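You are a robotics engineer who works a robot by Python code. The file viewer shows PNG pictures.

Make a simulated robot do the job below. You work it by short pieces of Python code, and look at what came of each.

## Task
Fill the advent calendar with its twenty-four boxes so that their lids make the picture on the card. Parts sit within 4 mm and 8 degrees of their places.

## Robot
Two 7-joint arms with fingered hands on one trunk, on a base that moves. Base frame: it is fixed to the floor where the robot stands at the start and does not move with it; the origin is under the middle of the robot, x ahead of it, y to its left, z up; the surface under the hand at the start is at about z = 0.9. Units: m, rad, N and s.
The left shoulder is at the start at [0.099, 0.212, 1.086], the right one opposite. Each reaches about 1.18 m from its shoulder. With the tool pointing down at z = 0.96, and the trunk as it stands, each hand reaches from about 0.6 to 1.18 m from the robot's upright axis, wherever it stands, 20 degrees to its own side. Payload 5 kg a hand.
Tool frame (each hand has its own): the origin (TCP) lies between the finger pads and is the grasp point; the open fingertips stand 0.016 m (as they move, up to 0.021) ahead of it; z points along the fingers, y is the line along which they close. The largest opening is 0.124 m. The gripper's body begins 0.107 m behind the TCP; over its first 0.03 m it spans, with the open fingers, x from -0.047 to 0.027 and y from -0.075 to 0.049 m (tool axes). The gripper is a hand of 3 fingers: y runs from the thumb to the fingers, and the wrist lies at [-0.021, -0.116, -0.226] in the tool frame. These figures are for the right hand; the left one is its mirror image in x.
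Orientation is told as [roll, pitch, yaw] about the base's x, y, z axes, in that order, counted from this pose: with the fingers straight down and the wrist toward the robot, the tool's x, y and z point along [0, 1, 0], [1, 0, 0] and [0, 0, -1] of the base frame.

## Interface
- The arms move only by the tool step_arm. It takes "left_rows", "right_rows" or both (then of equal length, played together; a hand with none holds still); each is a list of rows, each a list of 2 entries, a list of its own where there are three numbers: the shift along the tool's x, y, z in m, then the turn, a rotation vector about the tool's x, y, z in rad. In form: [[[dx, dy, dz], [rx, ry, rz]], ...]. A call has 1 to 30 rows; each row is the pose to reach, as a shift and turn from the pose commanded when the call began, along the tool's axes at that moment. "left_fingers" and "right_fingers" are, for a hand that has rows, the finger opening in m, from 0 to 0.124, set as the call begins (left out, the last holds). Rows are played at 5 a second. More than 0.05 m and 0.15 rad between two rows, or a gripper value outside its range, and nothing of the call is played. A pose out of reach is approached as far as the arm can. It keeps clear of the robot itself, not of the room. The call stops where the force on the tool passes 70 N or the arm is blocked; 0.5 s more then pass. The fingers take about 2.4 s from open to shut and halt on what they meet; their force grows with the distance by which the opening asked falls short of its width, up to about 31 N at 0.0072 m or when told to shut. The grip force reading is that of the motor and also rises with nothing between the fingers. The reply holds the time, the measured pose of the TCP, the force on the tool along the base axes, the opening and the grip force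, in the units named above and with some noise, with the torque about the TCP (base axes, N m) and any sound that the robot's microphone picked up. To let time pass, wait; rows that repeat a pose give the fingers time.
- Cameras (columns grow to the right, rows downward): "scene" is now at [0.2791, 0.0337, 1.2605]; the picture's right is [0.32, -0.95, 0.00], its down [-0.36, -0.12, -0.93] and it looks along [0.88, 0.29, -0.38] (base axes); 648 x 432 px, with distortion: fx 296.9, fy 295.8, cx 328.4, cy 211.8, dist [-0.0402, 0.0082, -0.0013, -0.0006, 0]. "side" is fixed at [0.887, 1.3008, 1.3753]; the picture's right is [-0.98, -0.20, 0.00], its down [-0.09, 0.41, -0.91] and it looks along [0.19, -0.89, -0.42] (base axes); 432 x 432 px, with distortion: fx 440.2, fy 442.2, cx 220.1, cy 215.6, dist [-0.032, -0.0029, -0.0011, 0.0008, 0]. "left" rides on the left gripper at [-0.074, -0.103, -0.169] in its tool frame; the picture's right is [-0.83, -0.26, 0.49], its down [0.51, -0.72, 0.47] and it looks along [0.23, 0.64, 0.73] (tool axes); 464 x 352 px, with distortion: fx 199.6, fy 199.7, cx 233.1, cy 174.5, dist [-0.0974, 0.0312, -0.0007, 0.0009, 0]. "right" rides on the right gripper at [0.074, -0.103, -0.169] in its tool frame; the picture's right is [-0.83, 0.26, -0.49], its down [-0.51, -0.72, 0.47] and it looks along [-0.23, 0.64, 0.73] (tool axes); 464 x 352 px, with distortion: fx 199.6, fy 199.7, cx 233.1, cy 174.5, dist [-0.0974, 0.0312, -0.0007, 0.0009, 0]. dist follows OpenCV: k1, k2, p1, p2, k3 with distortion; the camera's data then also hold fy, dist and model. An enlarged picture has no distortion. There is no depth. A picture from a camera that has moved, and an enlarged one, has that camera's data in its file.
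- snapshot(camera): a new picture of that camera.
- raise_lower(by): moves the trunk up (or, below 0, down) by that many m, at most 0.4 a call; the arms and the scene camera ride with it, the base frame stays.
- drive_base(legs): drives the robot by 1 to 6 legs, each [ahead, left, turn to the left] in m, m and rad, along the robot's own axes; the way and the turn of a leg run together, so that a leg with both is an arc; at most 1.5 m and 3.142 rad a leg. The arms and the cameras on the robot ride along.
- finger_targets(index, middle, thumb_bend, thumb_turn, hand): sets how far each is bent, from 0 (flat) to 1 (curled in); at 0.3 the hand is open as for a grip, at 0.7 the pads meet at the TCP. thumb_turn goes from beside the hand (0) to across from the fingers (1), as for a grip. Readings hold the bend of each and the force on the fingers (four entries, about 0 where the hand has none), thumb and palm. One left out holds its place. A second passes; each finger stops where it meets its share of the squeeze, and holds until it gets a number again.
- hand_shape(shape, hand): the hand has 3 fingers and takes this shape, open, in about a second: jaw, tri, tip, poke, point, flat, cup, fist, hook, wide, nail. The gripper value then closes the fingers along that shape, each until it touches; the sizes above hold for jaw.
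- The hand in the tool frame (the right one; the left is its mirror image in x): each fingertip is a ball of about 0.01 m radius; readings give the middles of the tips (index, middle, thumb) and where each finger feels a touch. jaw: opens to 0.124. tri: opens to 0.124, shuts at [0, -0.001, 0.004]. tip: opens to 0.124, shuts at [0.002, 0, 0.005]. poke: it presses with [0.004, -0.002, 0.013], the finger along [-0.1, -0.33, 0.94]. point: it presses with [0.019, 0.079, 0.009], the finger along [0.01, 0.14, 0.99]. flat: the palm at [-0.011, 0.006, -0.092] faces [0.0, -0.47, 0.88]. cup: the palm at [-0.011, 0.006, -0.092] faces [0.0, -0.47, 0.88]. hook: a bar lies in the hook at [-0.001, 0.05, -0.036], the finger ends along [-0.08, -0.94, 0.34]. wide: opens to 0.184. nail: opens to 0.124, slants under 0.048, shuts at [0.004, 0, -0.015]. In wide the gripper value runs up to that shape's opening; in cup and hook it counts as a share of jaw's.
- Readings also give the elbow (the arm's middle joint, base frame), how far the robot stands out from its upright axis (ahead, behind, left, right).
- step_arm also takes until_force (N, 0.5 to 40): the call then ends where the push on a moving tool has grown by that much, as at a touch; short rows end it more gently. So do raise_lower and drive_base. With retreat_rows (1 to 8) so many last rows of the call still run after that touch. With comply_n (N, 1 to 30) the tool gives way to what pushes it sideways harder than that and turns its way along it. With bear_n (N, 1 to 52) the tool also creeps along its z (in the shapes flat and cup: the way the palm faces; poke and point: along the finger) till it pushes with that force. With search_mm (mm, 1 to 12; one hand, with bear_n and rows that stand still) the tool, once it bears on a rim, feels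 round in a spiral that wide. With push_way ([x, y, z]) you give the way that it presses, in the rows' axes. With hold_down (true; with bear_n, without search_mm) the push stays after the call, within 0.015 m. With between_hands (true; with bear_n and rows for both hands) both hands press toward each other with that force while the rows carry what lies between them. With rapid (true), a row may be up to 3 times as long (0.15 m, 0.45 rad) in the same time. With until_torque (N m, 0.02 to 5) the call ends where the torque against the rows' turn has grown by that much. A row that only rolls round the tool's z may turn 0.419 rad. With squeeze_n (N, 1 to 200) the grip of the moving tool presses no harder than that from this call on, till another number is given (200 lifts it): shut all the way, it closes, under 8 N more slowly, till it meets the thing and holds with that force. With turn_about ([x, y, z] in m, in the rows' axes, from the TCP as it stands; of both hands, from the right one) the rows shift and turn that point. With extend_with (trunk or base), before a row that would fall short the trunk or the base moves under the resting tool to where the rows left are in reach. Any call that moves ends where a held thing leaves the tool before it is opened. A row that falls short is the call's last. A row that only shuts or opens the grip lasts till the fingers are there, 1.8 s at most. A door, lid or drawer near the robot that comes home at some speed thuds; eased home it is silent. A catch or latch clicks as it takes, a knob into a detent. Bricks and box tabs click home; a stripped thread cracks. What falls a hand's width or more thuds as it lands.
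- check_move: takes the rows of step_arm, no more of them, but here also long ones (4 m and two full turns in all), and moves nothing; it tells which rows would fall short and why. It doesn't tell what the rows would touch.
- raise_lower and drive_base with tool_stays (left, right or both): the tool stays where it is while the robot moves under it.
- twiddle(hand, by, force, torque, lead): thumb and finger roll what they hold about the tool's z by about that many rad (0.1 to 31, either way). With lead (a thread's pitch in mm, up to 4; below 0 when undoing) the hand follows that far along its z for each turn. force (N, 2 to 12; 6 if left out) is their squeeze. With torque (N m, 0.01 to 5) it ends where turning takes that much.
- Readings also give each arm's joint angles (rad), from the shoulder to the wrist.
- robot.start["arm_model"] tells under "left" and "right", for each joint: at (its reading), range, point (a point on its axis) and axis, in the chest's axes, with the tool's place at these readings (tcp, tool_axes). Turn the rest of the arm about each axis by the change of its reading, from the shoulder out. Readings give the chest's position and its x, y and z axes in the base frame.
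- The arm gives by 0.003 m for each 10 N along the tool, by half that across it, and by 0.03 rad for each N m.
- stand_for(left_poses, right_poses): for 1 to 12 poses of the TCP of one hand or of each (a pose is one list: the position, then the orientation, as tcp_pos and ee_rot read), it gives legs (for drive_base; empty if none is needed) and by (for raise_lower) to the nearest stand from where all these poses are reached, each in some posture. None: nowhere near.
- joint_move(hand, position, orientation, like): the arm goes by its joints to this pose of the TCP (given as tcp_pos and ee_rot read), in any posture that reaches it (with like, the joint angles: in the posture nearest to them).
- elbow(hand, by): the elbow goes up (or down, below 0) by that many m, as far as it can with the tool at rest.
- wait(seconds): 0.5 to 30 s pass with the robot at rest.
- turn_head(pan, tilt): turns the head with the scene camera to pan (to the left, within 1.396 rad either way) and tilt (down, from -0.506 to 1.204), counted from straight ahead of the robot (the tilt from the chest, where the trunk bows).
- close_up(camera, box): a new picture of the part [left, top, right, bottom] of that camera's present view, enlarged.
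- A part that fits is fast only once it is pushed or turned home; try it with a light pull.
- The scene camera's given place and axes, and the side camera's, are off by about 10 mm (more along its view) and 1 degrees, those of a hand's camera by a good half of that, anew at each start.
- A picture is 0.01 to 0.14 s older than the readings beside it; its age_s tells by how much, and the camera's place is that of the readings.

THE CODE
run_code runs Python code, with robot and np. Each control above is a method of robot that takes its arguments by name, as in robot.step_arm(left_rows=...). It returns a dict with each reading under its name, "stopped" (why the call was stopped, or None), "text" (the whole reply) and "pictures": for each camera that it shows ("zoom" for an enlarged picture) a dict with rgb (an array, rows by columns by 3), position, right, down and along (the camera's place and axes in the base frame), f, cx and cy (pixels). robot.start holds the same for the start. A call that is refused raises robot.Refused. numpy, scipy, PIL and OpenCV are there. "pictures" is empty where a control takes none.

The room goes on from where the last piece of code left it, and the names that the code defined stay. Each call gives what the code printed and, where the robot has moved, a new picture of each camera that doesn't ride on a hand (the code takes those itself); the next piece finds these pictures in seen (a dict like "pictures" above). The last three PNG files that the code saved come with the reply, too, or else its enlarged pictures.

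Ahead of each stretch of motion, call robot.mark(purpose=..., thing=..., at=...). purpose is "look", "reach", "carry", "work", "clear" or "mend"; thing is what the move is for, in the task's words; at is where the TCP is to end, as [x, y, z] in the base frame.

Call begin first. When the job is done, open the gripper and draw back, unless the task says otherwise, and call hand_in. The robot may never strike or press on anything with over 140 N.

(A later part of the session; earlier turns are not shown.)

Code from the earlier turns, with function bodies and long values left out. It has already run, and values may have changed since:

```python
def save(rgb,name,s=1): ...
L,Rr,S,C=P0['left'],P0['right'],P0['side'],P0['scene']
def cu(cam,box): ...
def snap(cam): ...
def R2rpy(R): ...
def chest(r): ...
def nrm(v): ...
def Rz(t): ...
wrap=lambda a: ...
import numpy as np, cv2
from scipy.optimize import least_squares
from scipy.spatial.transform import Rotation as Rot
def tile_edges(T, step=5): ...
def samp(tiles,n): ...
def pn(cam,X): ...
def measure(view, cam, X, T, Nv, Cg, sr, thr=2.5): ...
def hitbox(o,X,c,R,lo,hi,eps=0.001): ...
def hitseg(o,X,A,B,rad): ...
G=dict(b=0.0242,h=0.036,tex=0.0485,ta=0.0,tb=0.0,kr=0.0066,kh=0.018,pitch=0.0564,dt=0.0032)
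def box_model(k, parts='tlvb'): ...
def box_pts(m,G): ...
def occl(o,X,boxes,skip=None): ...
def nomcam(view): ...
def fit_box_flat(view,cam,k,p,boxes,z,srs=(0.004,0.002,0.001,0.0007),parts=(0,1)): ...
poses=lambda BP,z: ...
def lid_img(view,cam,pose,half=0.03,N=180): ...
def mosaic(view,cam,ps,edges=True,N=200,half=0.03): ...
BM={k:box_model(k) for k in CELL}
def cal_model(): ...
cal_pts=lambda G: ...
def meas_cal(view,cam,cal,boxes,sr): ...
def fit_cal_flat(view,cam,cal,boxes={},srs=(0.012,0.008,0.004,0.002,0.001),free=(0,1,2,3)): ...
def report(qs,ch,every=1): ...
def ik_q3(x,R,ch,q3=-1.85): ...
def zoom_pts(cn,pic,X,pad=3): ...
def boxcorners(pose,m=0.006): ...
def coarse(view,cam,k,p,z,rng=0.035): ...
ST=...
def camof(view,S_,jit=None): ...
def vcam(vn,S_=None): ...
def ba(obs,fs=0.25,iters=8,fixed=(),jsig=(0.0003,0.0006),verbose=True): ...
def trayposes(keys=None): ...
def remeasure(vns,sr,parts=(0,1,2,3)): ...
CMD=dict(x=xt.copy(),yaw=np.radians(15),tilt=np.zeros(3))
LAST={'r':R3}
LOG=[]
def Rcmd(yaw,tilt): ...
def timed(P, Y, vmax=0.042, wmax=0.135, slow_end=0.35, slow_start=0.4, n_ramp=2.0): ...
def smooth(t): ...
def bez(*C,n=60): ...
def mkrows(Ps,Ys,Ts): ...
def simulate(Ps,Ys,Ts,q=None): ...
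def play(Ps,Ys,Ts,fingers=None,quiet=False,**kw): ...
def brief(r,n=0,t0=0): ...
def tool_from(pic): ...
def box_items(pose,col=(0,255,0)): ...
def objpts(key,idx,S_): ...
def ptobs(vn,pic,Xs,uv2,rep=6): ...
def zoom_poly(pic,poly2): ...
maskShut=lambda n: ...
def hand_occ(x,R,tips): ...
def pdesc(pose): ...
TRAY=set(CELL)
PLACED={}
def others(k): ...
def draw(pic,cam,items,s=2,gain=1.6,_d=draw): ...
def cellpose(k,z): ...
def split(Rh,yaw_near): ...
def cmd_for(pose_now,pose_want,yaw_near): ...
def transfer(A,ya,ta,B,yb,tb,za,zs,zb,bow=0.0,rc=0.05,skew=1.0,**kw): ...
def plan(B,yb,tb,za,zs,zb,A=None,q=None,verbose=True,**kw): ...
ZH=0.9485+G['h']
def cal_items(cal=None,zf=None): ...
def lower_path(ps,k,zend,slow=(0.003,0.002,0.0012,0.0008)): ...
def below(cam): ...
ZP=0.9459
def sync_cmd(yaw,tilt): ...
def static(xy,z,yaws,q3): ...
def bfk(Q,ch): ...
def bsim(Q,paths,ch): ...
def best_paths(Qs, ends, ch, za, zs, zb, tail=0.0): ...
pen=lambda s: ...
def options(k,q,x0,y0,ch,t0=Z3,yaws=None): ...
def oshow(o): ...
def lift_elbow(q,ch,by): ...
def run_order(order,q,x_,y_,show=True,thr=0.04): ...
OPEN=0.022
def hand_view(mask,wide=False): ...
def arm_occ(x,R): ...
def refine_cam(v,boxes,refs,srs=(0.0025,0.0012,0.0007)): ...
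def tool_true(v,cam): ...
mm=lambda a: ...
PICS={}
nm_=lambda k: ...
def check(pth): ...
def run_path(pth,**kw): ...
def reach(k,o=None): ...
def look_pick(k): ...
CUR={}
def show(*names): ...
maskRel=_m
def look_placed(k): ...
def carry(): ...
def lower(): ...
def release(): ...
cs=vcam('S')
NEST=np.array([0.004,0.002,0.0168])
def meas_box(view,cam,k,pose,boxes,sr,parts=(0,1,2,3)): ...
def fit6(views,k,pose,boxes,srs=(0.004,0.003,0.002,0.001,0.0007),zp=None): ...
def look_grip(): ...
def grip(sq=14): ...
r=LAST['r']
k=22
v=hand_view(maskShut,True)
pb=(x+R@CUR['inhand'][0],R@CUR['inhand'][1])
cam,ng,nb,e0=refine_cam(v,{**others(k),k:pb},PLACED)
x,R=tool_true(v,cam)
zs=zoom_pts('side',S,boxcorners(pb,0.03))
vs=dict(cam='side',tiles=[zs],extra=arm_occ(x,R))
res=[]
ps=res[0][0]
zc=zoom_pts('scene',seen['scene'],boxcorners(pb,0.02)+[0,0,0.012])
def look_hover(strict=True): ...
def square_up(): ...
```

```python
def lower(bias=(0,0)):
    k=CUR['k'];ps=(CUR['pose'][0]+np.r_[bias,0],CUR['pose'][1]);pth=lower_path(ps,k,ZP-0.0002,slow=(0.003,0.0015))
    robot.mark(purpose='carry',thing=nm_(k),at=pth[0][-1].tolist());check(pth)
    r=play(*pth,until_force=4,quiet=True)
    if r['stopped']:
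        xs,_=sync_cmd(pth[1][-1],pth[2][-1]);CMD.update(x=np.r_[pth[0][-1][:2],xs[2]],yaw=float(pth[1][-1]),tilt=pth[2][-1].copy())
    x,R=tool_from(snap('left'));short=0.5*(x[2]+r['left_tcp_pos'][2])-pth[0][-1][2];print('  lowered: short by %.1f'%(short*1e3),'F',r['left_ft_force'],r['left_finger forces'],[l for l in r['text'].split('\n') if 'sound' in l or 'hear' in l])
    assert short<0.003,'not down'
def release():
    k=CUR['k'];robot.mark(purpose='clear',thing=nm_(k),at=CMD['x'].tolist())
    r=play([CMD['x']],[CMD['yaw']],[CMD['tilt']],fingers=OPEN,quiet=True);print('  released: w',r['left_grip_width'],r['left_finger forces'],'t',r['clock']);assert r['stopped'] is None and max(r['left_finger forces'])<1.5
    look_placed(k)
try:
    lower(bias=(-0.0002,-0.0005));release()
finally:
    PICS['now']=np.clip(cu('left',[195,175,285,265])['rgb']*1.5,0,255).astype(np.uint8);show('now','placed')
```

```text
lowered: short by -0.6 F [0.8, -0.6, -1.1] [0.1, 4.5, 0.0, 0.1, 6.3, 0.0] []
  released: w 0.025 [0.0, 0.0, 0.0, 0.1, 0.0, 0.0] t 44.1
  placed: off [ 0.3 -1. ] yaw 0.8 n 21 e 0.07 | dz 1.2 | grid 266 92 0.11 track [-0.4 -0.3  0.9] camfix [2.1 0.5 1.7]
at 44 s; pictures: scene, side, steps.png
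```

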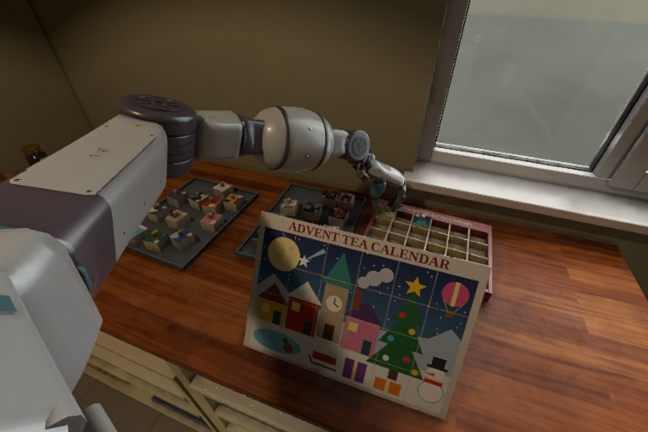

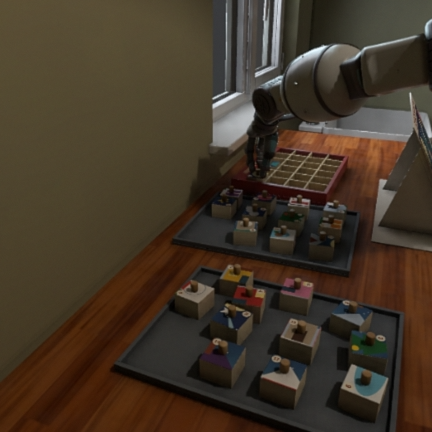

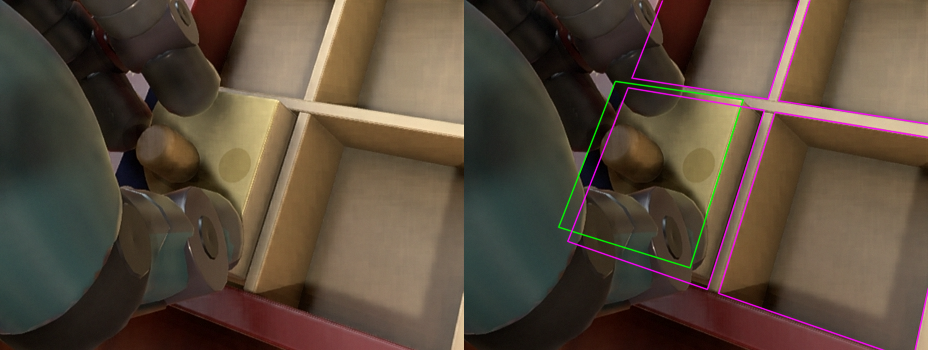

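```python
Wp=np.array([0.985,0.20,1.025]);A=CMD['x']
P=bez(A,A+[0,0,0.05],A+[0,0,0.065],Wp);f=smooth((np.linspace(0,1,len(P))-0.35)/0.65);Ps,Ys,u_=timed(P,CMD['yaw']+np.radians(20)*f);Ts=CMD['tilt']*(1-smooth((u_-0.3)/0.7))[:,None]
print(simulate(Ps,Ys,Ts)[1].min(0))
robot.mark(purpose='clear',thing=nm_(22),at=Wp.tolist())
r=run_path((Ps,Ys,Ts))
robot.mark(purpose='reach',thing=nm_(24),at=Wp.tolist())
r=robot.hand_shape(shape='tip',hand='left');LAST['r']=r;print(r['left_fingertips'],r['left_bend'],r['left_grip_width'],r['left_shape'],r['clock'])
x,R=tool_from(snap('left'));zs=zoom_pts('side',S,x+np.array([[-.12,0,-.06],[.12,0,.16]]));save(np.clip(zs['rgb']*1.6,0,255),'s4.png',2);save(np.clip(snap('left')['rgb']*1.4,0,255),'l4.png',2)
```

```text
[  0.0987   0.0505   0.5968 101.2759]
rows 8 dt 2.0 stop None tcp [0.9846, 0.1986, 1.0255] [0.0, -0.006, -0.738] F [-0.2, 0.0, 0.2] w 0.0221 0.0 q [ 1.82  1.09 -1.96  1.57  1.42 -0.64  0.32] sw 105 card 0.100 wall 0.116
[[-0.0008, 0.0668, 0.0048], [0.0132, -0.0027, -0.0545], [0.0004, -0.0719, 0.0019]] [0.32, 0.91, 0.34, 0.98] 0.1115 tip 47.0
at 48 s; pictures: scene, side, s4.png, l4.png
```

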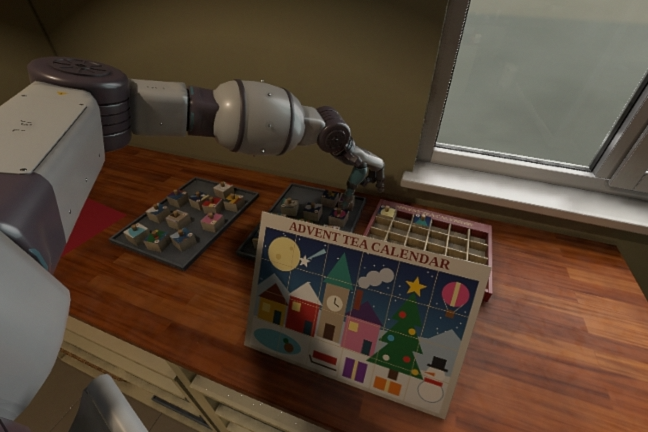

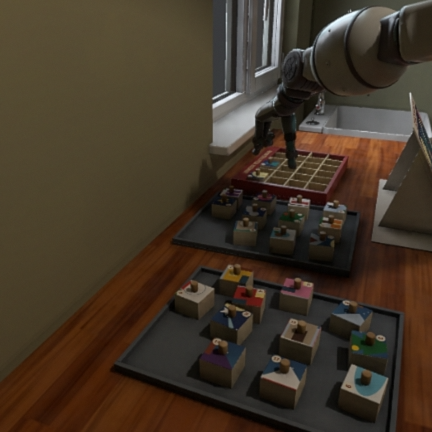

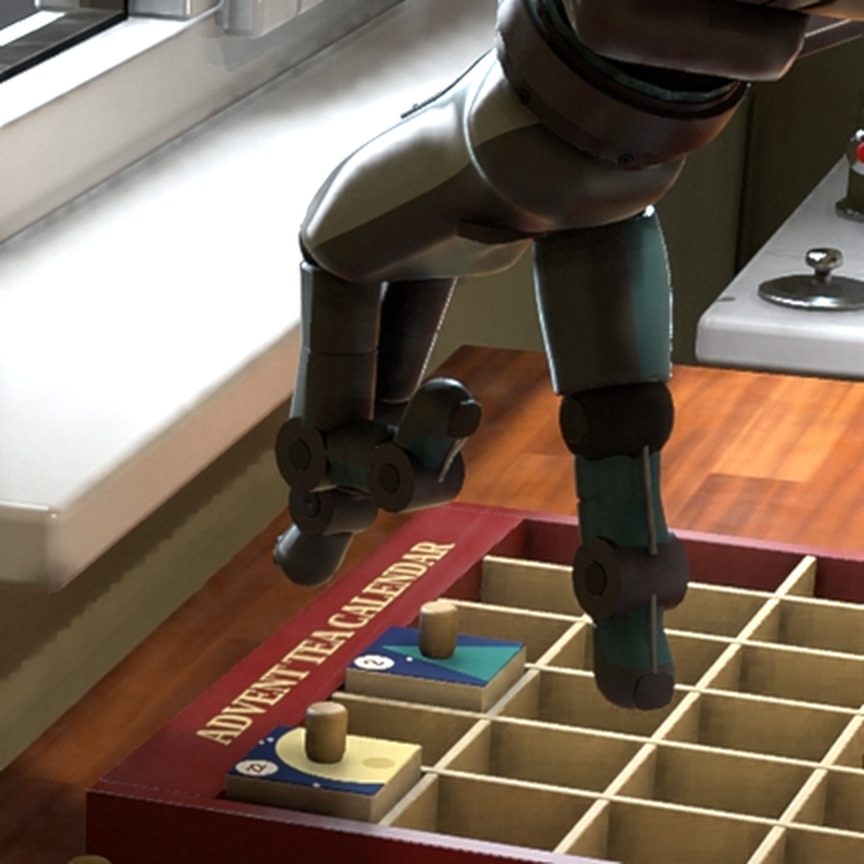

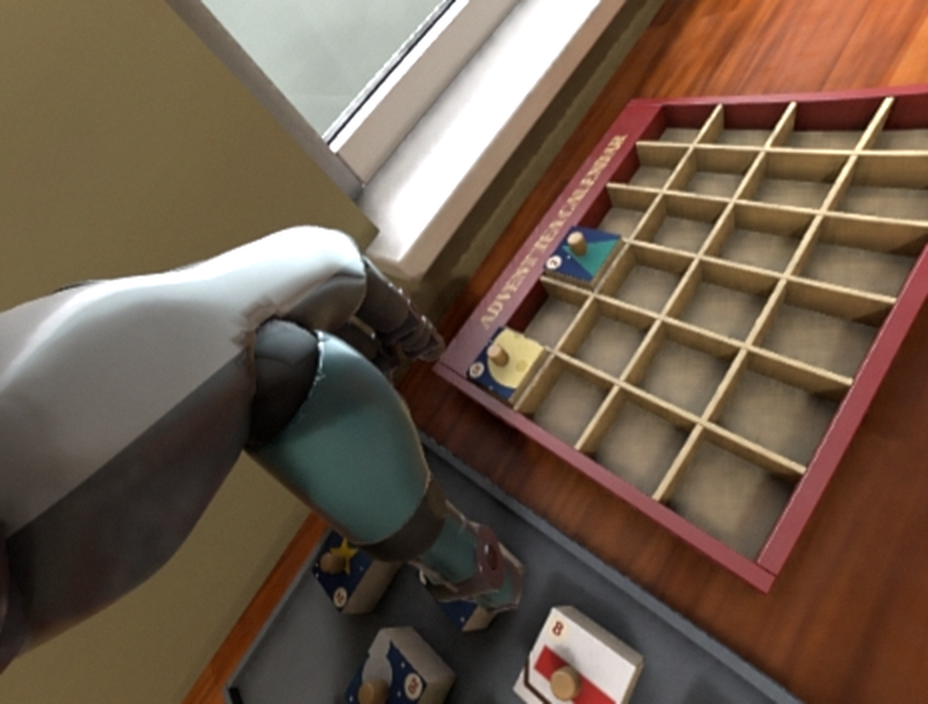

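```python
NEST=np.array([-0.001,0.0,0.0172]);OPEN=0.026
def look_pick(k):
    r=LAST['r'];v=hand_view(maskRel,True);tp=trayposes(TRAY);p0=tp[k]
    cam,ng,nb,e0=refine_cam(v,{**tp,**PLACED},tp,srs=(0.003,0.0015,0.0008));x,R=tool_true(v,cam)
    p,n2,e2=fit_box_flat(v,cam,k,ST[('t',k)],others(k),ST['zl'][0],srs=(0.002,0.001,0.0007),parts=(0,1,2,3))
    pf=(np.r_[p[:2],ST['zl'][0]],Rz(p[2]));CUR.update(pose=pf,rel=R.T@(pf[0]-x));PICS['pick']=draw(v['tiles'][0],cam,box_items(pf)[:1]+box_items(pf)[2:],s=1,gain=2)
    print('  at knob: track',mm(x-CMD['x']),'camfix',mm(x-tool_from(v['tiles'][0])[0]),'lid in tool',mm(CUR['rel']),'vs map',mm(pf[0]-p0[0])[:2],'n',n2,nb,'e %.2f'%e2,'Fz',r['left_ft_force'][2],'q3 %.2f'%r['left_joint angles'][2],r['left_fingertips'][0],r['left_fingertips'][2])
    assert n2>25 and abs(CUR['rel']-NEST).max()<0.004
def reach(k,o=None,**kw):
    r=LAST['r'];o=o or options(k,np.array(r['left_joint angles']),CMD['x'],CMD['yaw'],chest(r),CMD['tilt'])[0];oshow(o)
    assert min(o['a']['O'][0],o['b']['O'][0])>0.034 and min(o['a']['O'].min(),o['b']['O'].min())>0.028,'tight'
    CUR.clear();CUR.update(k=k,o=o);pth=o['a']['path']
    robot.mark(purpose='reach',thing=nm_(k),at=pth[0][-1].tolist())
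    r=run_path(pth,quiet=True,**kw);assert r['stopped'] is None
    look_pick(k)
# slower last approach so that the arm has settled at the end
KW=dict(vmax=0.045,wmax=0.142,slow_end=0.15,n_ramp=2.4)
r=LAST['r'];o=[o for o in options(24,np.array(r['left_joint angles']),CMD['x'],CMD['yaw'],chest(r),CMD['tilt']) if o['yp']>0.5][0];print(o['a']['path'][0][-6:])
try: reach(24,o,fingers=OPEN)
finally:
    x,R=tool_from(snap('left'));zs=zoom_pts('side',S,x+np.array([[-.05,0,-.05],[.05,0,.05]]));save(np.clip(zs['rgb']*2.0,0,255),'s4.png',2);save(PICS['pick'],'l4.png',2)
```

```text
[[1.0706 0.3015 1.0094]
 [1.0789 0.3115 1.0042]
 [1.084  0.3175 0.9962]
 [1.0858 0.3196 0.9797]
 [1.0858 0.3196 0.9659]
 [1.0858 0.3196 0.9591]]
box 24 (0, 4) pick   30 place  -68 rows 14 18 [ 95  53 150 119] [ 57  53 115 121] q3 -1.96 -1.72 cost 6.5
  at knob: track [-1.2 -0.7  0.3] camfix [-0.6  0.2  0.5] lid in tool [-0.8  1.5 17.5] vs map [-0.1  0.1] n 52 317 e 0.06 Fz 0.2 q3 -1.98 [-0.0022, 0.022, 0.0052] [0.0001, -0.0238, 0.0038]
at 52 s; pictures: scene, side, s4.png, l4.png
```

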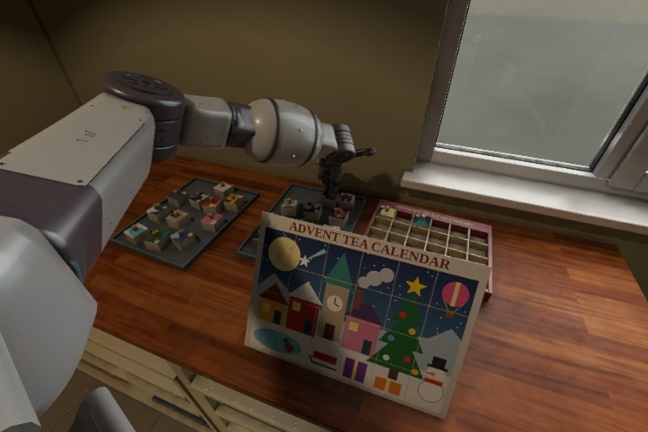

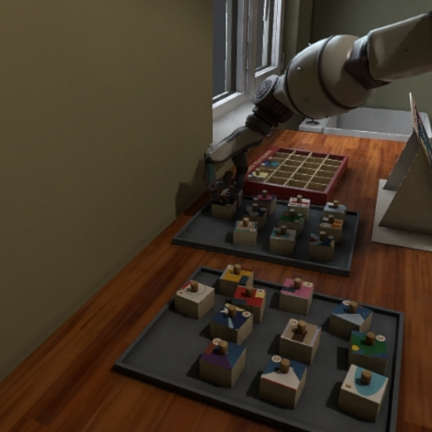

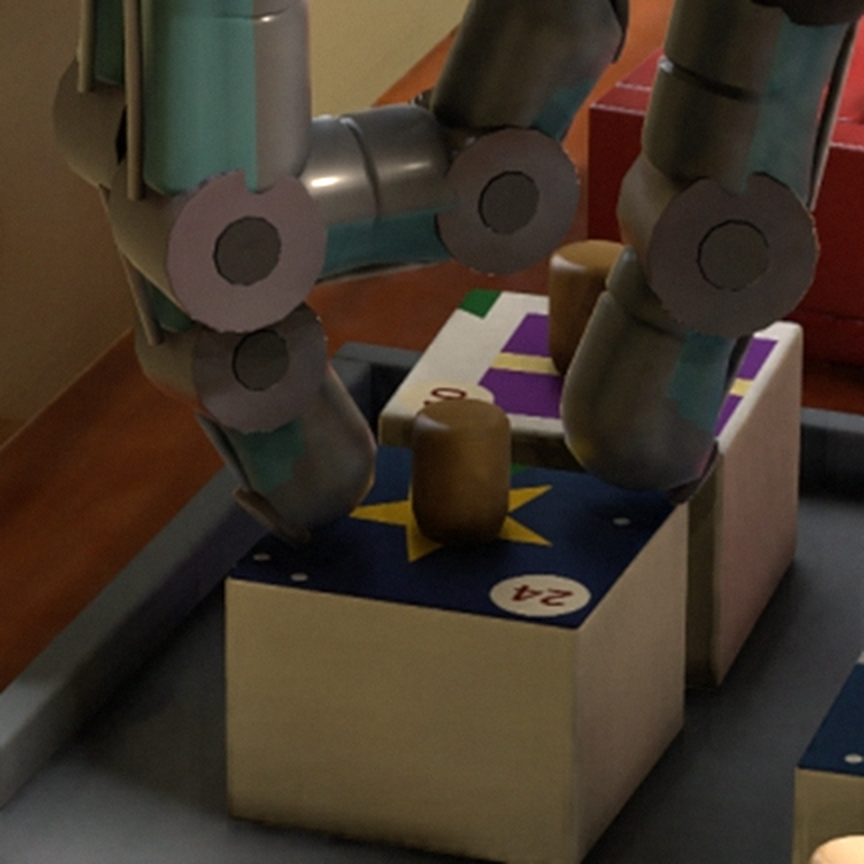

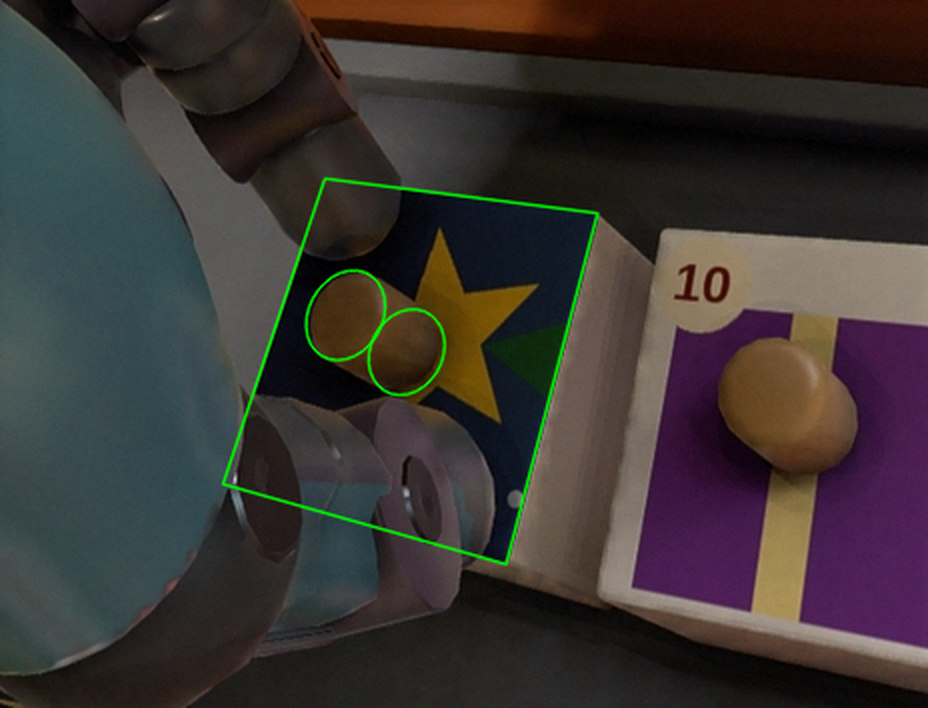

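```python
NEST=np.array([-0.001,-0.0005,0.0172])
def look_grip():
    k=CUR['k'];r=LAST['r'];v=hand_view(maskShut);x,R=tool_from(v['tiles'][0]);cam=camof(v,ST);c0=x+R@np.r_[NEST[:2],CUR['rel'][2]-0.0003];best=None
    for dy in (0,-6,6):
        o=fit6([(v,cam,1)],k,(c0,Rz(np.radians(dy))@CUR['pose'][1]),others(k),srs=(0.003,0.002,0.001,0.0007),zp=(c0[2],1.0))
        if best is None or o[1]>best[1]: best=o
    ps,n,e,sd=best;dy=np.degrees(Rot.from_matrix(ps[1]@CUR['pose'][1].T).as_rotvec());CUR.update(inhand=(R.T@(ps[0]-x),R.T@ps[1]))
    PICS['grip']=draw(v['tiles'][0],cam,box_items(ps)[:2],s=1,gain=2)
    f=r['left_finger forces'];print('  gripped: f',f[0],f[4],r['left_grasp_force'],'w',r['left_grip_width'],'lid in tool',mm(CUR['inhand'][0]),'turned',dy.round(1),'n',n,'e %.2f'%e,'Fz',r['left_ft_force'][2],'t',r['clock'])
    assert n>30 and min(f[0],f[4])>4 and abs(dy[:2]).max()<6 and CUR['inhand'][0][2]<0.0195
def grip(sq=12):
    k=CUR['k'];d=CUR['rel']-NEST;d=np.where(abs(d)>np.array([0.001,0.0015,0.0008]),d*0.8,0);x1=CMD['x']+Rcmd(CMD['yaw'],CMD['tilt'])@d;CUR['rel']=CUR['rel']-d
    robot.mark(purpose='reach',thing=nm_(k),at=x1.tolist())
    r=play([x1]*4,[CMD['yaw']]*4,[CMD['tilt']]*4,fingers=0.0,squeeze_n=sq,quiet=True);assert r['stopped'] is None
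    look_grip()
try: grip()
finally:
    r=LAST['r'];print(r['left_fingertips'],r.get('left_touch'),r['left_finger forces'],r.get('left_mean force'))
    x,R=tool_from(snap('left'));zs=zoom_pts('side',S,x+np.array([[-.05,0,-.05],[.05,0,.05]]));save(np.clip(zs['rgb']*2.0,0,255),'s4.png',2);save(PICS['grip'],'l4.png',2)
```

```text
gripped: f 10.7 10.7 12.2 w 0.0078 lid in tool [ 0.6 -0.7 17.2] turned [ 1.3 -1.9 -2.3] n 55 e 0.08 Fz 0.4 t 53.4
[[-0.0034, 0.0119, 0.0048], [0.0129, -0.0036, -0.0601], [0.0006, -0.015, 0.0027]] [[-0.0008, 0.0049, 0.0051], None, [0.0013, -0.0074, 0.0039]] [10.7, 0.0, 0.1, 0.0, 10.7, 0.0] [0.14, 0.3, 0.59]
at 53 s; pictures: scene, side, s4.png, l4.png
```

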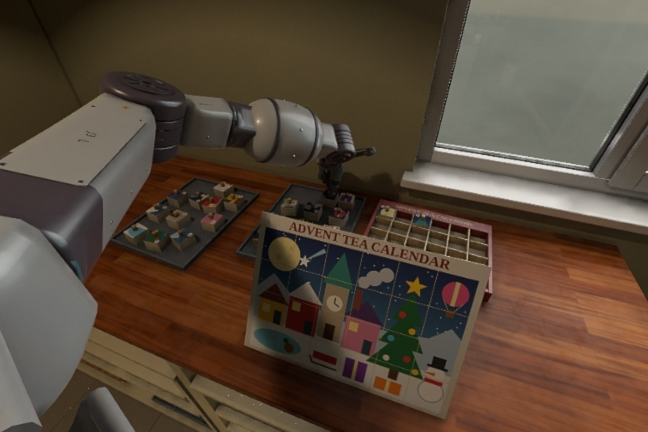

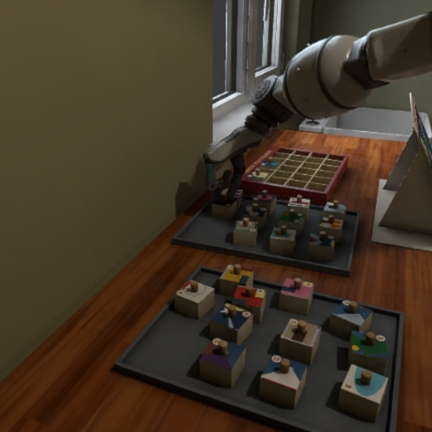

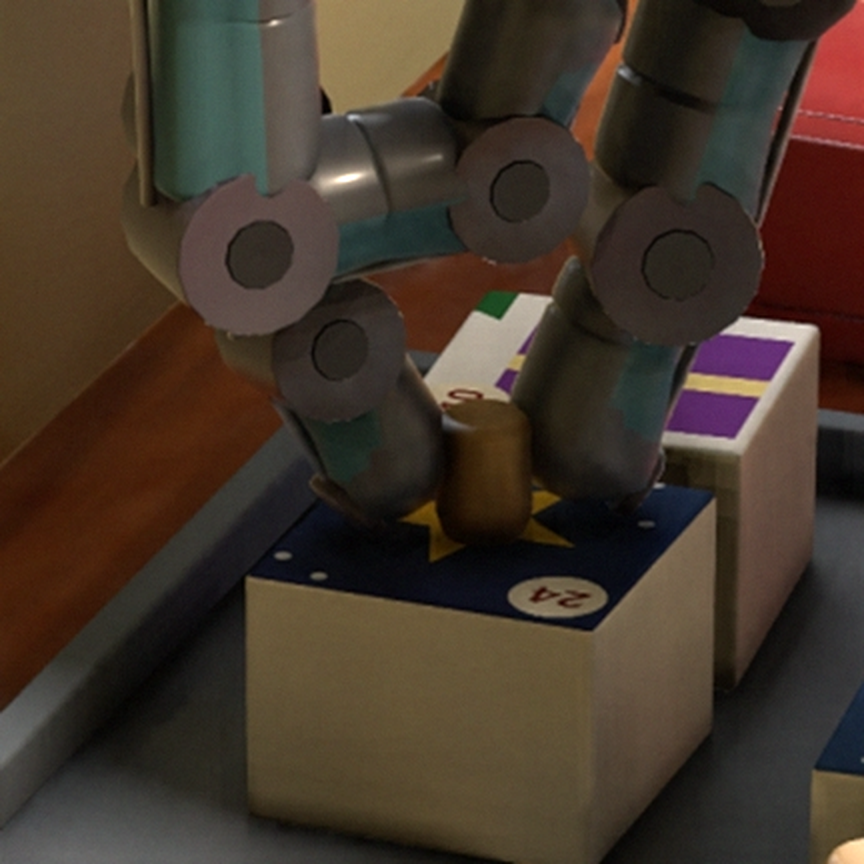

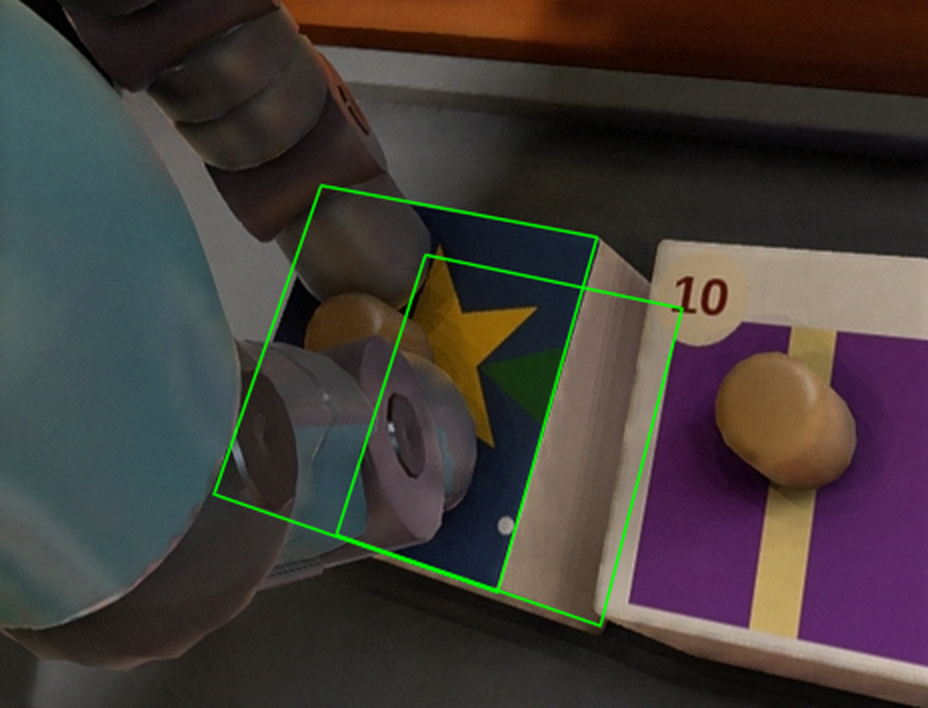

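```python
ZS,ZB=1.046,1.014
def carry(strict=True):
    k=CUR['k'];r=LAST['r']
    Rc_=Rcmd(CMD['yaw'],CMD['tilt']);ps=(CMD['x']+Rc_@CUR['inhand'][0],Rc_@CUR['inhand'][1])
    B,yb,tb=cmd_for(ps,cellpose(k,ZH),CUR['o']['yq']);tb=tb*TILTGAIN[0];B=cellpose(k,ZH)[0]-Rcmd(yb,tb)@CUR['inhand'][0]
    o=best_paths([np.array(r['left_joint angles'])],[(CMD['x'],CMD['yaw'],CMD['tilt'],B,yb,tb)],chest(r),1.002,ZS,ZB,tail=0.038)[0]
    print('  carry: yaw %.0f'%np.degrees(yb),'rows',len(o['path'][0]),o['var'],(o['O']*1e3).round(),end=' ');assert o['O'][0]>0.03 and o['O'].min()>0.022,'tight'
    robot.mark(purpose='carry',thing=nm_(k),at=B.tolist());TRAY.discard(k)
    r=run_path(o['path'],quiet=True);assert r['stopped'] is None
    print('q3 %.2f (sim %.2f)'%(r['left_joint angles'][2],o['q'][2]));look_hover(strict)
TILTGAIN=[0.5]
try: carry()
finally: show('grip','hover','side');r=LAST['r'];print(r['left_fingertips'],r.get('left_touch'))
```

```text
carry: yaw -63 rows 18 (0, 1, 0) [ 66.  51. 121. 118.] q3 -1.75 (sim -1.78)
  hover: off [ 0.5 -0.9  1.5] [ 1.9  0.7 -1.3] slip [ 0.3 -0.1  0. ] [ 3.   1.7 -1.5] n 67 191 e 0.11 joint [ 0.2 -0.1 -0.1] | grid 216 69 0.13 track [ 0.  -0.8  1.5] camfix [-0.3 -0.3  0.1] f [10.9, 0.1, 0.0, 0.0, 10.8, 0.0]
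[[-0.0034, 0.0119, 0.0048], [0.0129, -0.0034, -0.0712], [0.0006, -0.015, 0.0027]] [[-0.0008, 0.0052, 0.0054], None, [0.0016, -0.0073, 0.0022]]
at 57 s; pictures: scene, side, steps.png
```

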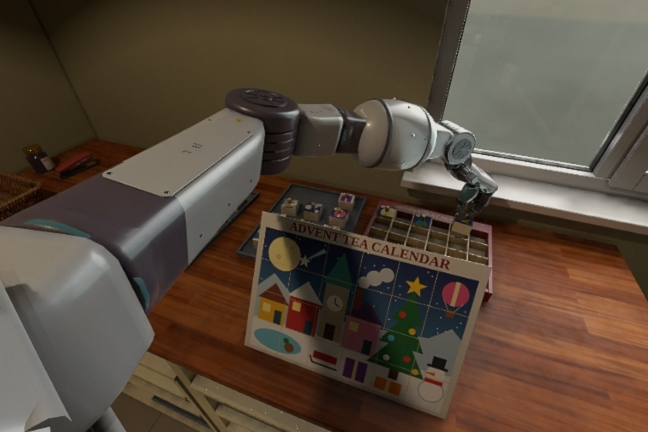

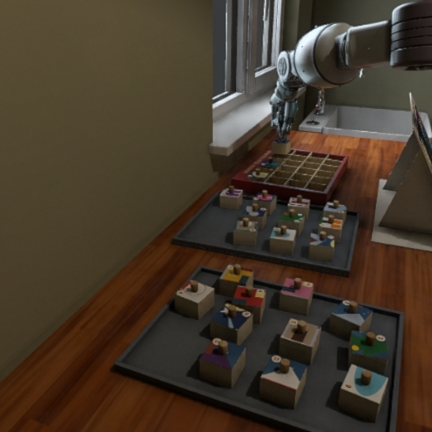

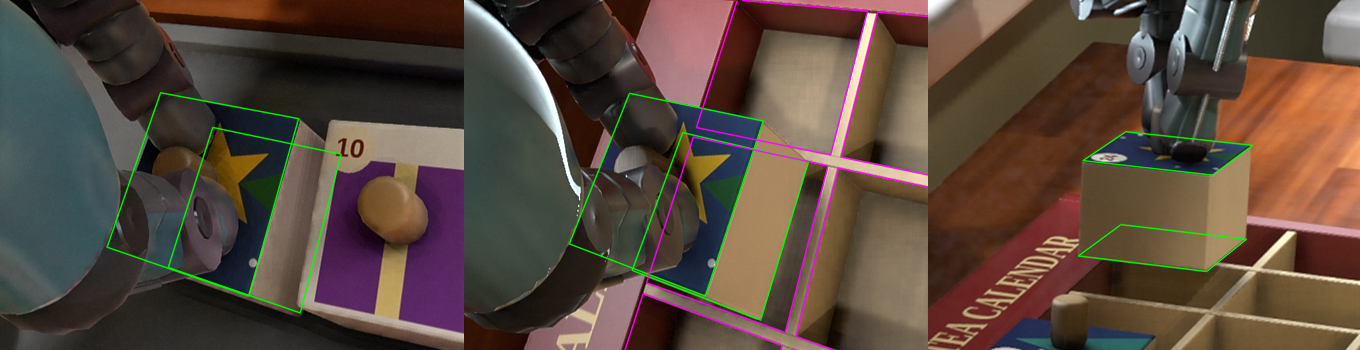

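```python
TILTGAIN=[0.0];NEST=np.array([-0.0018,-0.0008,0.0172])
_lh=look_hover
def lower():
    k=CUR['k'];tr=CUR['ttrack'];ps=(CUR['pose'][0]-(tr-T0)*np.array([0.4,0.4,0.7]),CUR['pose'][1]);pth=lower_path(ps,k,ZP-0.0002,slow=(0.003,0.0015))
    robot.mark(purpose='carry',thing=nm_(k),at=pth[0][-1].tolist());check(pth)
    r=play(*pth,until_force=4,quiet=True)
    if r['stopped']:
        xs,_=sync_cmd(pth[1][-1],pth[2][-1]);CMD.update(x=np.r_[pth[0][-1][:2],xs[2]],yaw=float(pth[1][-1]),tilt=pth[2][-1].copy())
    x,R=tool_from(snap('left'));short=0.5*(x[2]+r['left_tcp_pos'][2])-pth[0][-1][2];print('  lowered: short by %.1f'%(short*1e3),'F',r['left_ft_force'],[l for l in r['text'].split('\n') if 'sound' in l or 'hear' in l],end=' ')
    assert short<0.003,'not down'
T0=np.array([0.0001,-0.0008,0.0003])
def look_hover(strict=True):
    k=CUR['k'];r=LAST['r'];v=hand_view(maskShut,True);x,R=tool_from(v['tiles'][0]);pb=(x+R@CUR['inhand'][0],R@CUR['inhand'][1])
    cam,ng,nb,e0=refine_cam(v,{**others(k),k:pb},PLACED,srs=(0.003,0.0015,0.0007));x,R=tool_true(v,cam);pb=(x+R@CUR['inhand'][0],R@CUR['inhand'][1])
    zs=zoom_pts('side',S,boxcorners(pb,0.03));vs=dict(cam='side',tiles=[zs],extra=arm_occ(x,R));cs=vcam('S');zp=(pb[0][2]-0.0002,0.5);res=[]
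    for dy,d in ((0,[0,0,0]),(6,[0,.002,0]),(-6,[0,-.002,0]),(0,[.003,0,0]),(0,[-.003,0,0])):
        res.append(fit6([(v,cam,1),(vs,cs,0.3)],k,(pb[0]+R@np.array(d),Rz(np.radians(dy))@pb[1]),others(k),srs=(0.003,0.002,0.001,0.0007),zp=zp))
    pj,nj,ej,_=max(res,key=lambda o:o[1])
    ps,n,e,sd=fit6([(v,cam,1),(vs,cs,0.3)],k,pj,others(k),srs=(0.001,0.0007),zp=zp);p1,n,e,sd=fit6([(v,cam,1)],k,ps,others(k),srs=(0.0007,),zp=(ps[0][2],1.0));want=cellpose(k,ZH)
    CUR['pose']=ps;dr=np.degrees(Rot.from_matrix(ps[1]@want[1].T).as_rotvec());slip=ps[0]-pb[0];sr_=np.degrees(Rot.from_matrix(ps[1]@pb[1].T).as_rotvec());CUR['inhand']=(R.T@(ps[0]-x),R.T@ps[1])
    PICS['hover']=draw(v['tiles'][0],cam,box_items(ps)[:2]+cal_items(),s=1,gain=1.5);PICS['side']=draw(zs,cs,box_items(ps)[:2],s=1,gain=1.5)
    print('  hover: off',mm(ps[0]-want[0]),dr.round(1),'slip',mm(slip),sr_.round(1),'n',n,nj,'e %.2f'%e,'| grid',ng,nb,'%.2f'%e0,'track',mm(x-CMD['x']),'f',r['left_finger forces'][4])
    CUR['ttrack']=x-CMD['x'];CUR['err']=(ps[0]-want[0],dr)
    assert n>33 and ng+nb>40 and e0<0.3 and r['left_finger forces'][4]>3 and np.linalg.norm(p1[0]-ps[0])<0.0012
    if strict: assert abs(ps[0]-want[0]).max()<0.004 and abs(dr).max()<5,'off'
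def look_grip():
    k=CUR['k'];r=LAST['r'];v=hand_view(maskShut);cam=camof(v,ST);x,R=tool_from(v['tiles'][0]);c0=x+R@np.r_[NEST[:2]+[0.001,0],CUR['rel'][2]-0.0002];best=None;y0=np.arctan2(CUR['pose'][1][1,0],CUR['pose'][1][0,0])
    for dy in (0,-6,6):
        o=fit_box_flat(v,cam,k,np.r_[c0[:2],y0+np.radians(dy)],others(k),c0[2],srs=(0.003,0.002,0.001,0.0007),parts=(0,1,2,3))
        if o[0] is not None and (best is None or o[1]>best[1]): best=o
    p,n,e=best;ps=(np.r_[p[:2],c0[2]],Rz(p[2]));dy=np.degrees(wrap(p[2]-y0));CUR.update(inhand=(R.T@(ps[0]-x),R.T@ps[1]))
    PICS['grip']=draw(v['tiles'][0],cam,box_items(ps)[:2],s=1,gain=2)
    f=r['left_finger forces'];print('  gripped: f',f[0],f[4],'w',r['left_grip_width'],'lid in tool',mm(CUR['inhand'][0]),'turned %.1f'%dy,'n',n,'e %.2f'%e,'Fz',r['left_ft_force'][2],'tips x',r['left_fingertips'][0][0],r['left_fingertips'][2][0],'t',r['clock'])
    assert n>28 and e<0.25 and min(f[0],f[4])>4 and r['left_grip_width']>0.005 and CUR['inhand'][0][2]<0.0195
def release():
    k=CUR['k'];robot.mark(purpose='clear',thing=nm_(k),at=CMD['x'].tolist())
    r=play([CMD['x']],[CMD['yaw']],[CMD['tilt']],fingers=OPEN,quiet=True);print('released: w',r['left_grip_width'],'t',r['clock']);assert r['stopped'] is None and max(r['left_finger forces'])<1.5 and r['left_grip_width']>0.018
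    look_placed(k)
CUR['ttrack']=np.array([0,-0.0008,0.0015])
try: lower();release()
finally: show('hover','placed')
```

```text
rows 10 dt 1.5 stop stopped in row 5 (left hand): the force on the tool changed by as much as was asked; the commanded pose now lies on the row's line, as far along as the tool got tcp [0.9807, -0.0936, 0.9897] [-0.009, -0.012, -1.072] F [0.4, 0.2, 0.5] w 0.0071 6.8 q [ 1.63  0.56 -1.77  1.15  1.63 -0.65 -0.04] sw 100 card 0.079 wall 0.057
  lowered: short by 27.2 F [0.4, 0.2, 0.5] [] Traceback (most recent call last):
  File "code53", line 41, in <module>
    try: lower();release()
         ~~~~~^^
  File "code53", line 11, in lower
    assert short<0.003,'not down'
           ^^^^^^^^^^^
AssertionError: not down
at 59 s; pictures: scene, side, steps.png
```

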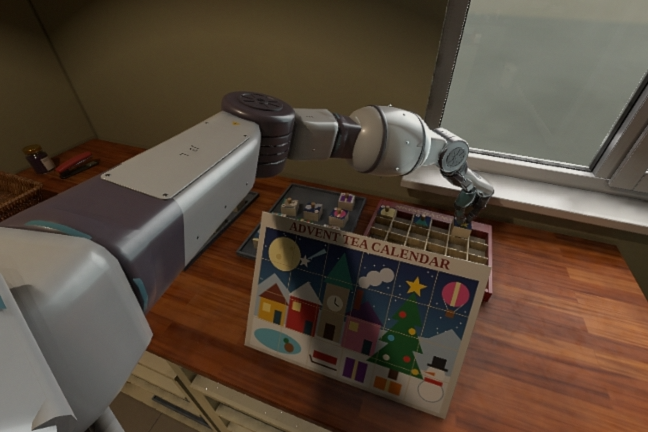

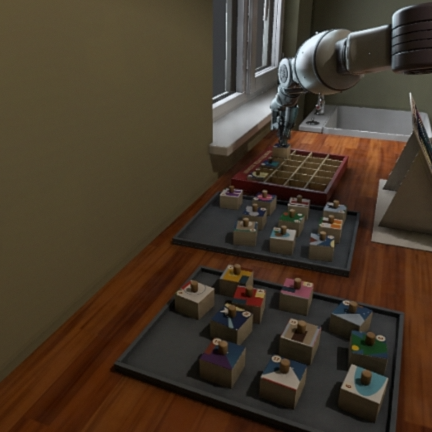

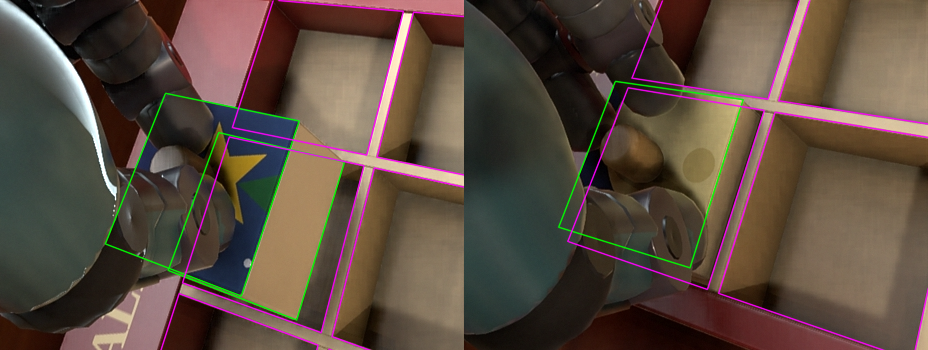

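```python
r=LAST['r'];print(CMD,r['left_fingertips'],r.get('left_touch'),r['left_finger forces']);print(LOG[-1][1][:6],LOG[-1][2][-1],LOG[-1][3][-1],LOG[-2][1][-1],LOG[-2][2][-1],LOG[-2][3][-1])
print(pdesc(CUR['pose']))
try: look_hover(False)
finally: save(PICS['hover'],'l4.png',2);save(PICS['side'],'s4.png',2)
print(pdesc(CUR['pose']),pdesc(cellpose(24,ZP)))
x,R=tool_from(snap('left'));print(R2rpy(R),r['left_ee_rot'],R2rpy(Rcmd(CMD['yaw'],CMD['tilt'])))
zc=zoom_pts('scene',seen['scene'],boxcorners(CUR['pose'],0.02));save(np.clip(zc['rgb']*2.0,0,255),'c4.png',1.5)
```

```text
{'x': array([ 0.9823, -0.0947,  0.9897]), 'yaw': -1.0704246363004248, 'tilt': array([-0.0059, -0.0134,  0.    ])} [[-0.0034, 0.0119, 0.0048], [0.0129, -0.0034, -0.0712], [-0.0015, -0.0152, 0.0045]] [[-0.0011, 0.0059, 0.0047], None, [-0.0001, -0.0081, 0.0051]] [6.5, 0.0, 0.0, 0.1, 7.2, 0.0]
[[ 0.9825 -0.0952  0.999 ]
 [ 0.9823 -0.0947  0.9944]
 [ 0.9823 -0.0947  0.9898]
 [ 0.9823 -0.0947  0.9852]
 [ 0.9823 -0.0947  0.9806]
 [ 0.9823 -0.0947  0.9759]] -1.0704246363004248 [-0.0059 -0.0134  0.    ] [ 0.9829 -0.0961  1.001 ] -1.0932891824805044 [-0.0005  0.0214 -0.    ]
c [ 0.9835 -0.0957  0.9854] tilt 0.6 -1.9 yaw -13.2
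  hover: off [ -1.1  -0.5 -12.2] [0.3 2.2 3.3] slip [-0.2 -0.2 -0.6] [0.6 2.  3.5] n 63 183 e 0.08 | grid 202 48 0.13 track [-0.7 -1.  -0.2] f 7.2
c [ 0.9819 -0.0954  0.9717] tilt 2.2 -0.3 yaw -8.6 c [ 0.983  -0.0949  0.9459] tilt 0.0 0.0 yaw -11.9
[-0.0062 -0.0164 -1.0727] [-0.009, -0.012, -1.072] [-0.0059 -0.0134 -1.0704]
at 59 s; pictures: l4.png, s4.png, c4.png
```

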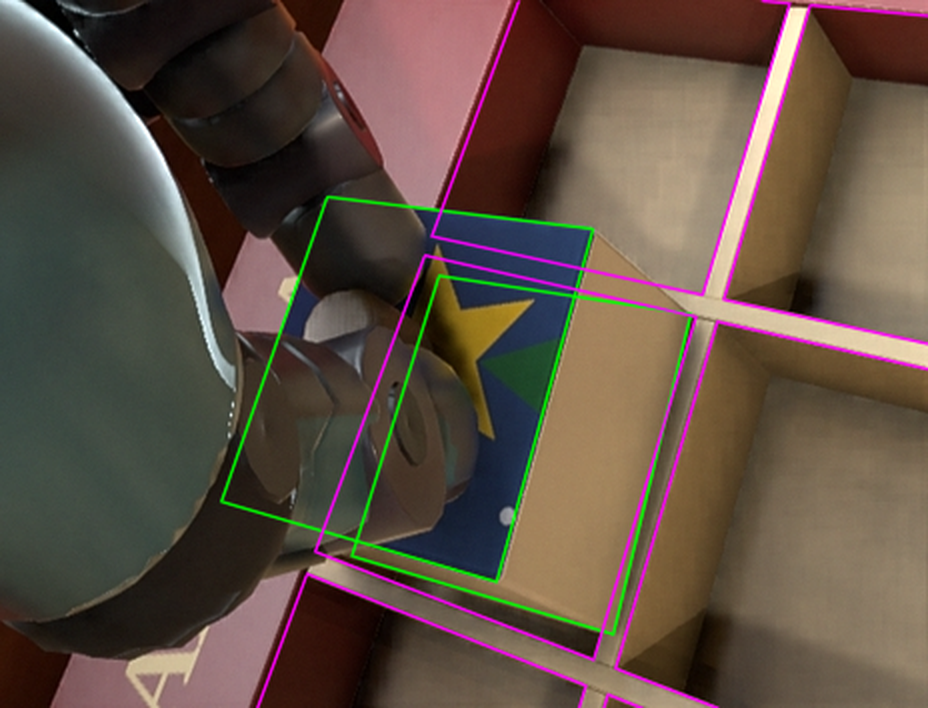

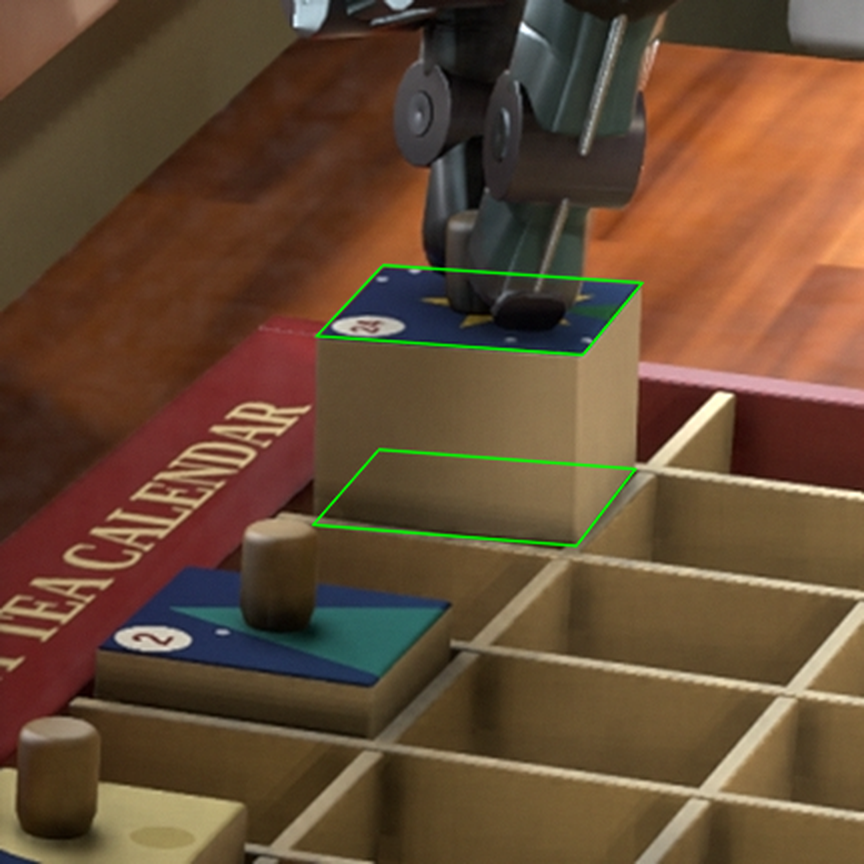

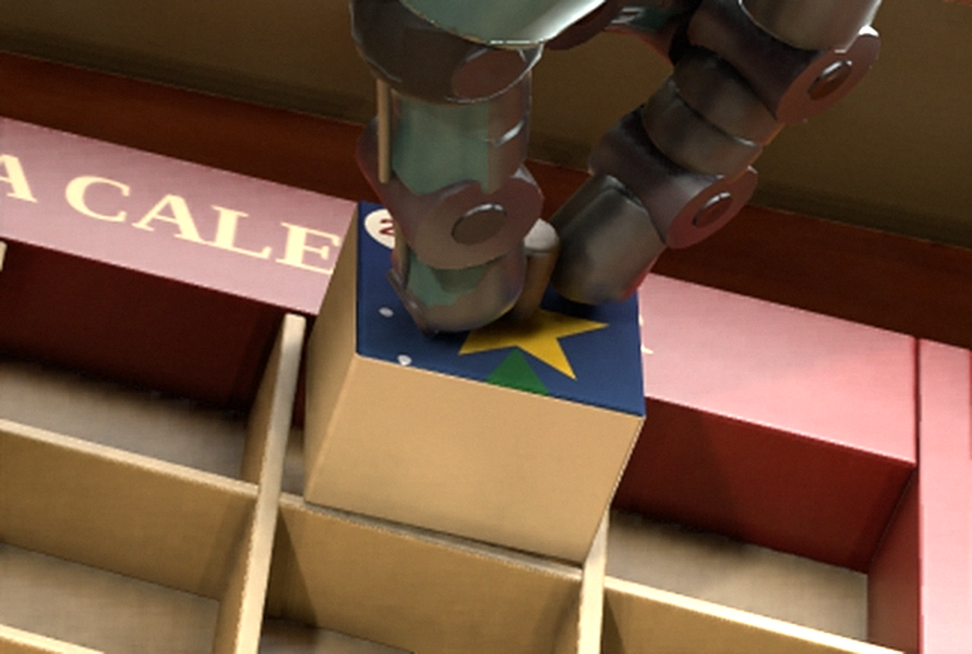

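```python
def square_up(zb=0.9455,purpose='carry',gain=1.0):
    k=CUR['k'];x1,y1,t1_=cmd_for(CUR['pose'],cellpose(k,zb+G['h']),CMD['yaw']);n=max(2,int(np.ceil(abs(y1-CMD['yaw'])/0.05)));f=np.arange(1,n+1)/n
    Ps=CMD['x']+(x1-CMD['x'])*f[:,None]
    if x1[2]>CMD['x'][2]+0.002: 
        f=np.r_[0,f];Ps=np.c_[CMD['x'][:2]+(x1-CMD['x'])[:2]*f[:,None],np.full(n+1,x1[2])]
    pth=(Ps,CMD['yaw']+(y1-CMD['yaw'])*f,CMD['tilt']+(t1_-CMD['tilt'])*f[:,None])
    robot.mark(purpose=purpose,thing=nm_(k),at=x1.tolist());r=run_path(pth,quiet=True);assert r['stopped'] is None
try:
    square_up(0.9415,'mend');look_hover(False)
finally: show('hover','side');r=LAST['r'];print(r['left_fingertips'],r.get('left_touch'),r['left_finger forces'])
```

```text
hover: off [ 0.2  0.4 -6.9] [ 0.  -1.1  1.7] slip [ 0.1 -0.2  0.2] [-0.1 -1.2  1.5] n 65 196 e 0.13 | grid 202 56 0.14 track [-0.6 -0.5 -0.3] f 5.0
[[-0.0023, 0.0132, 0.0055], [0.0135, -0.0033, -0.0703], [-0.0011, -0.0146, 0.0032]] [[0.0001, 0.0059, 0.0051], None, [-0.0005, -0.0066, 0.0042]] [5.1, 0.0, 0.0, 0.0, 5.0, 0.0]
at 60 s; pictures: scene, side, steps.png
```

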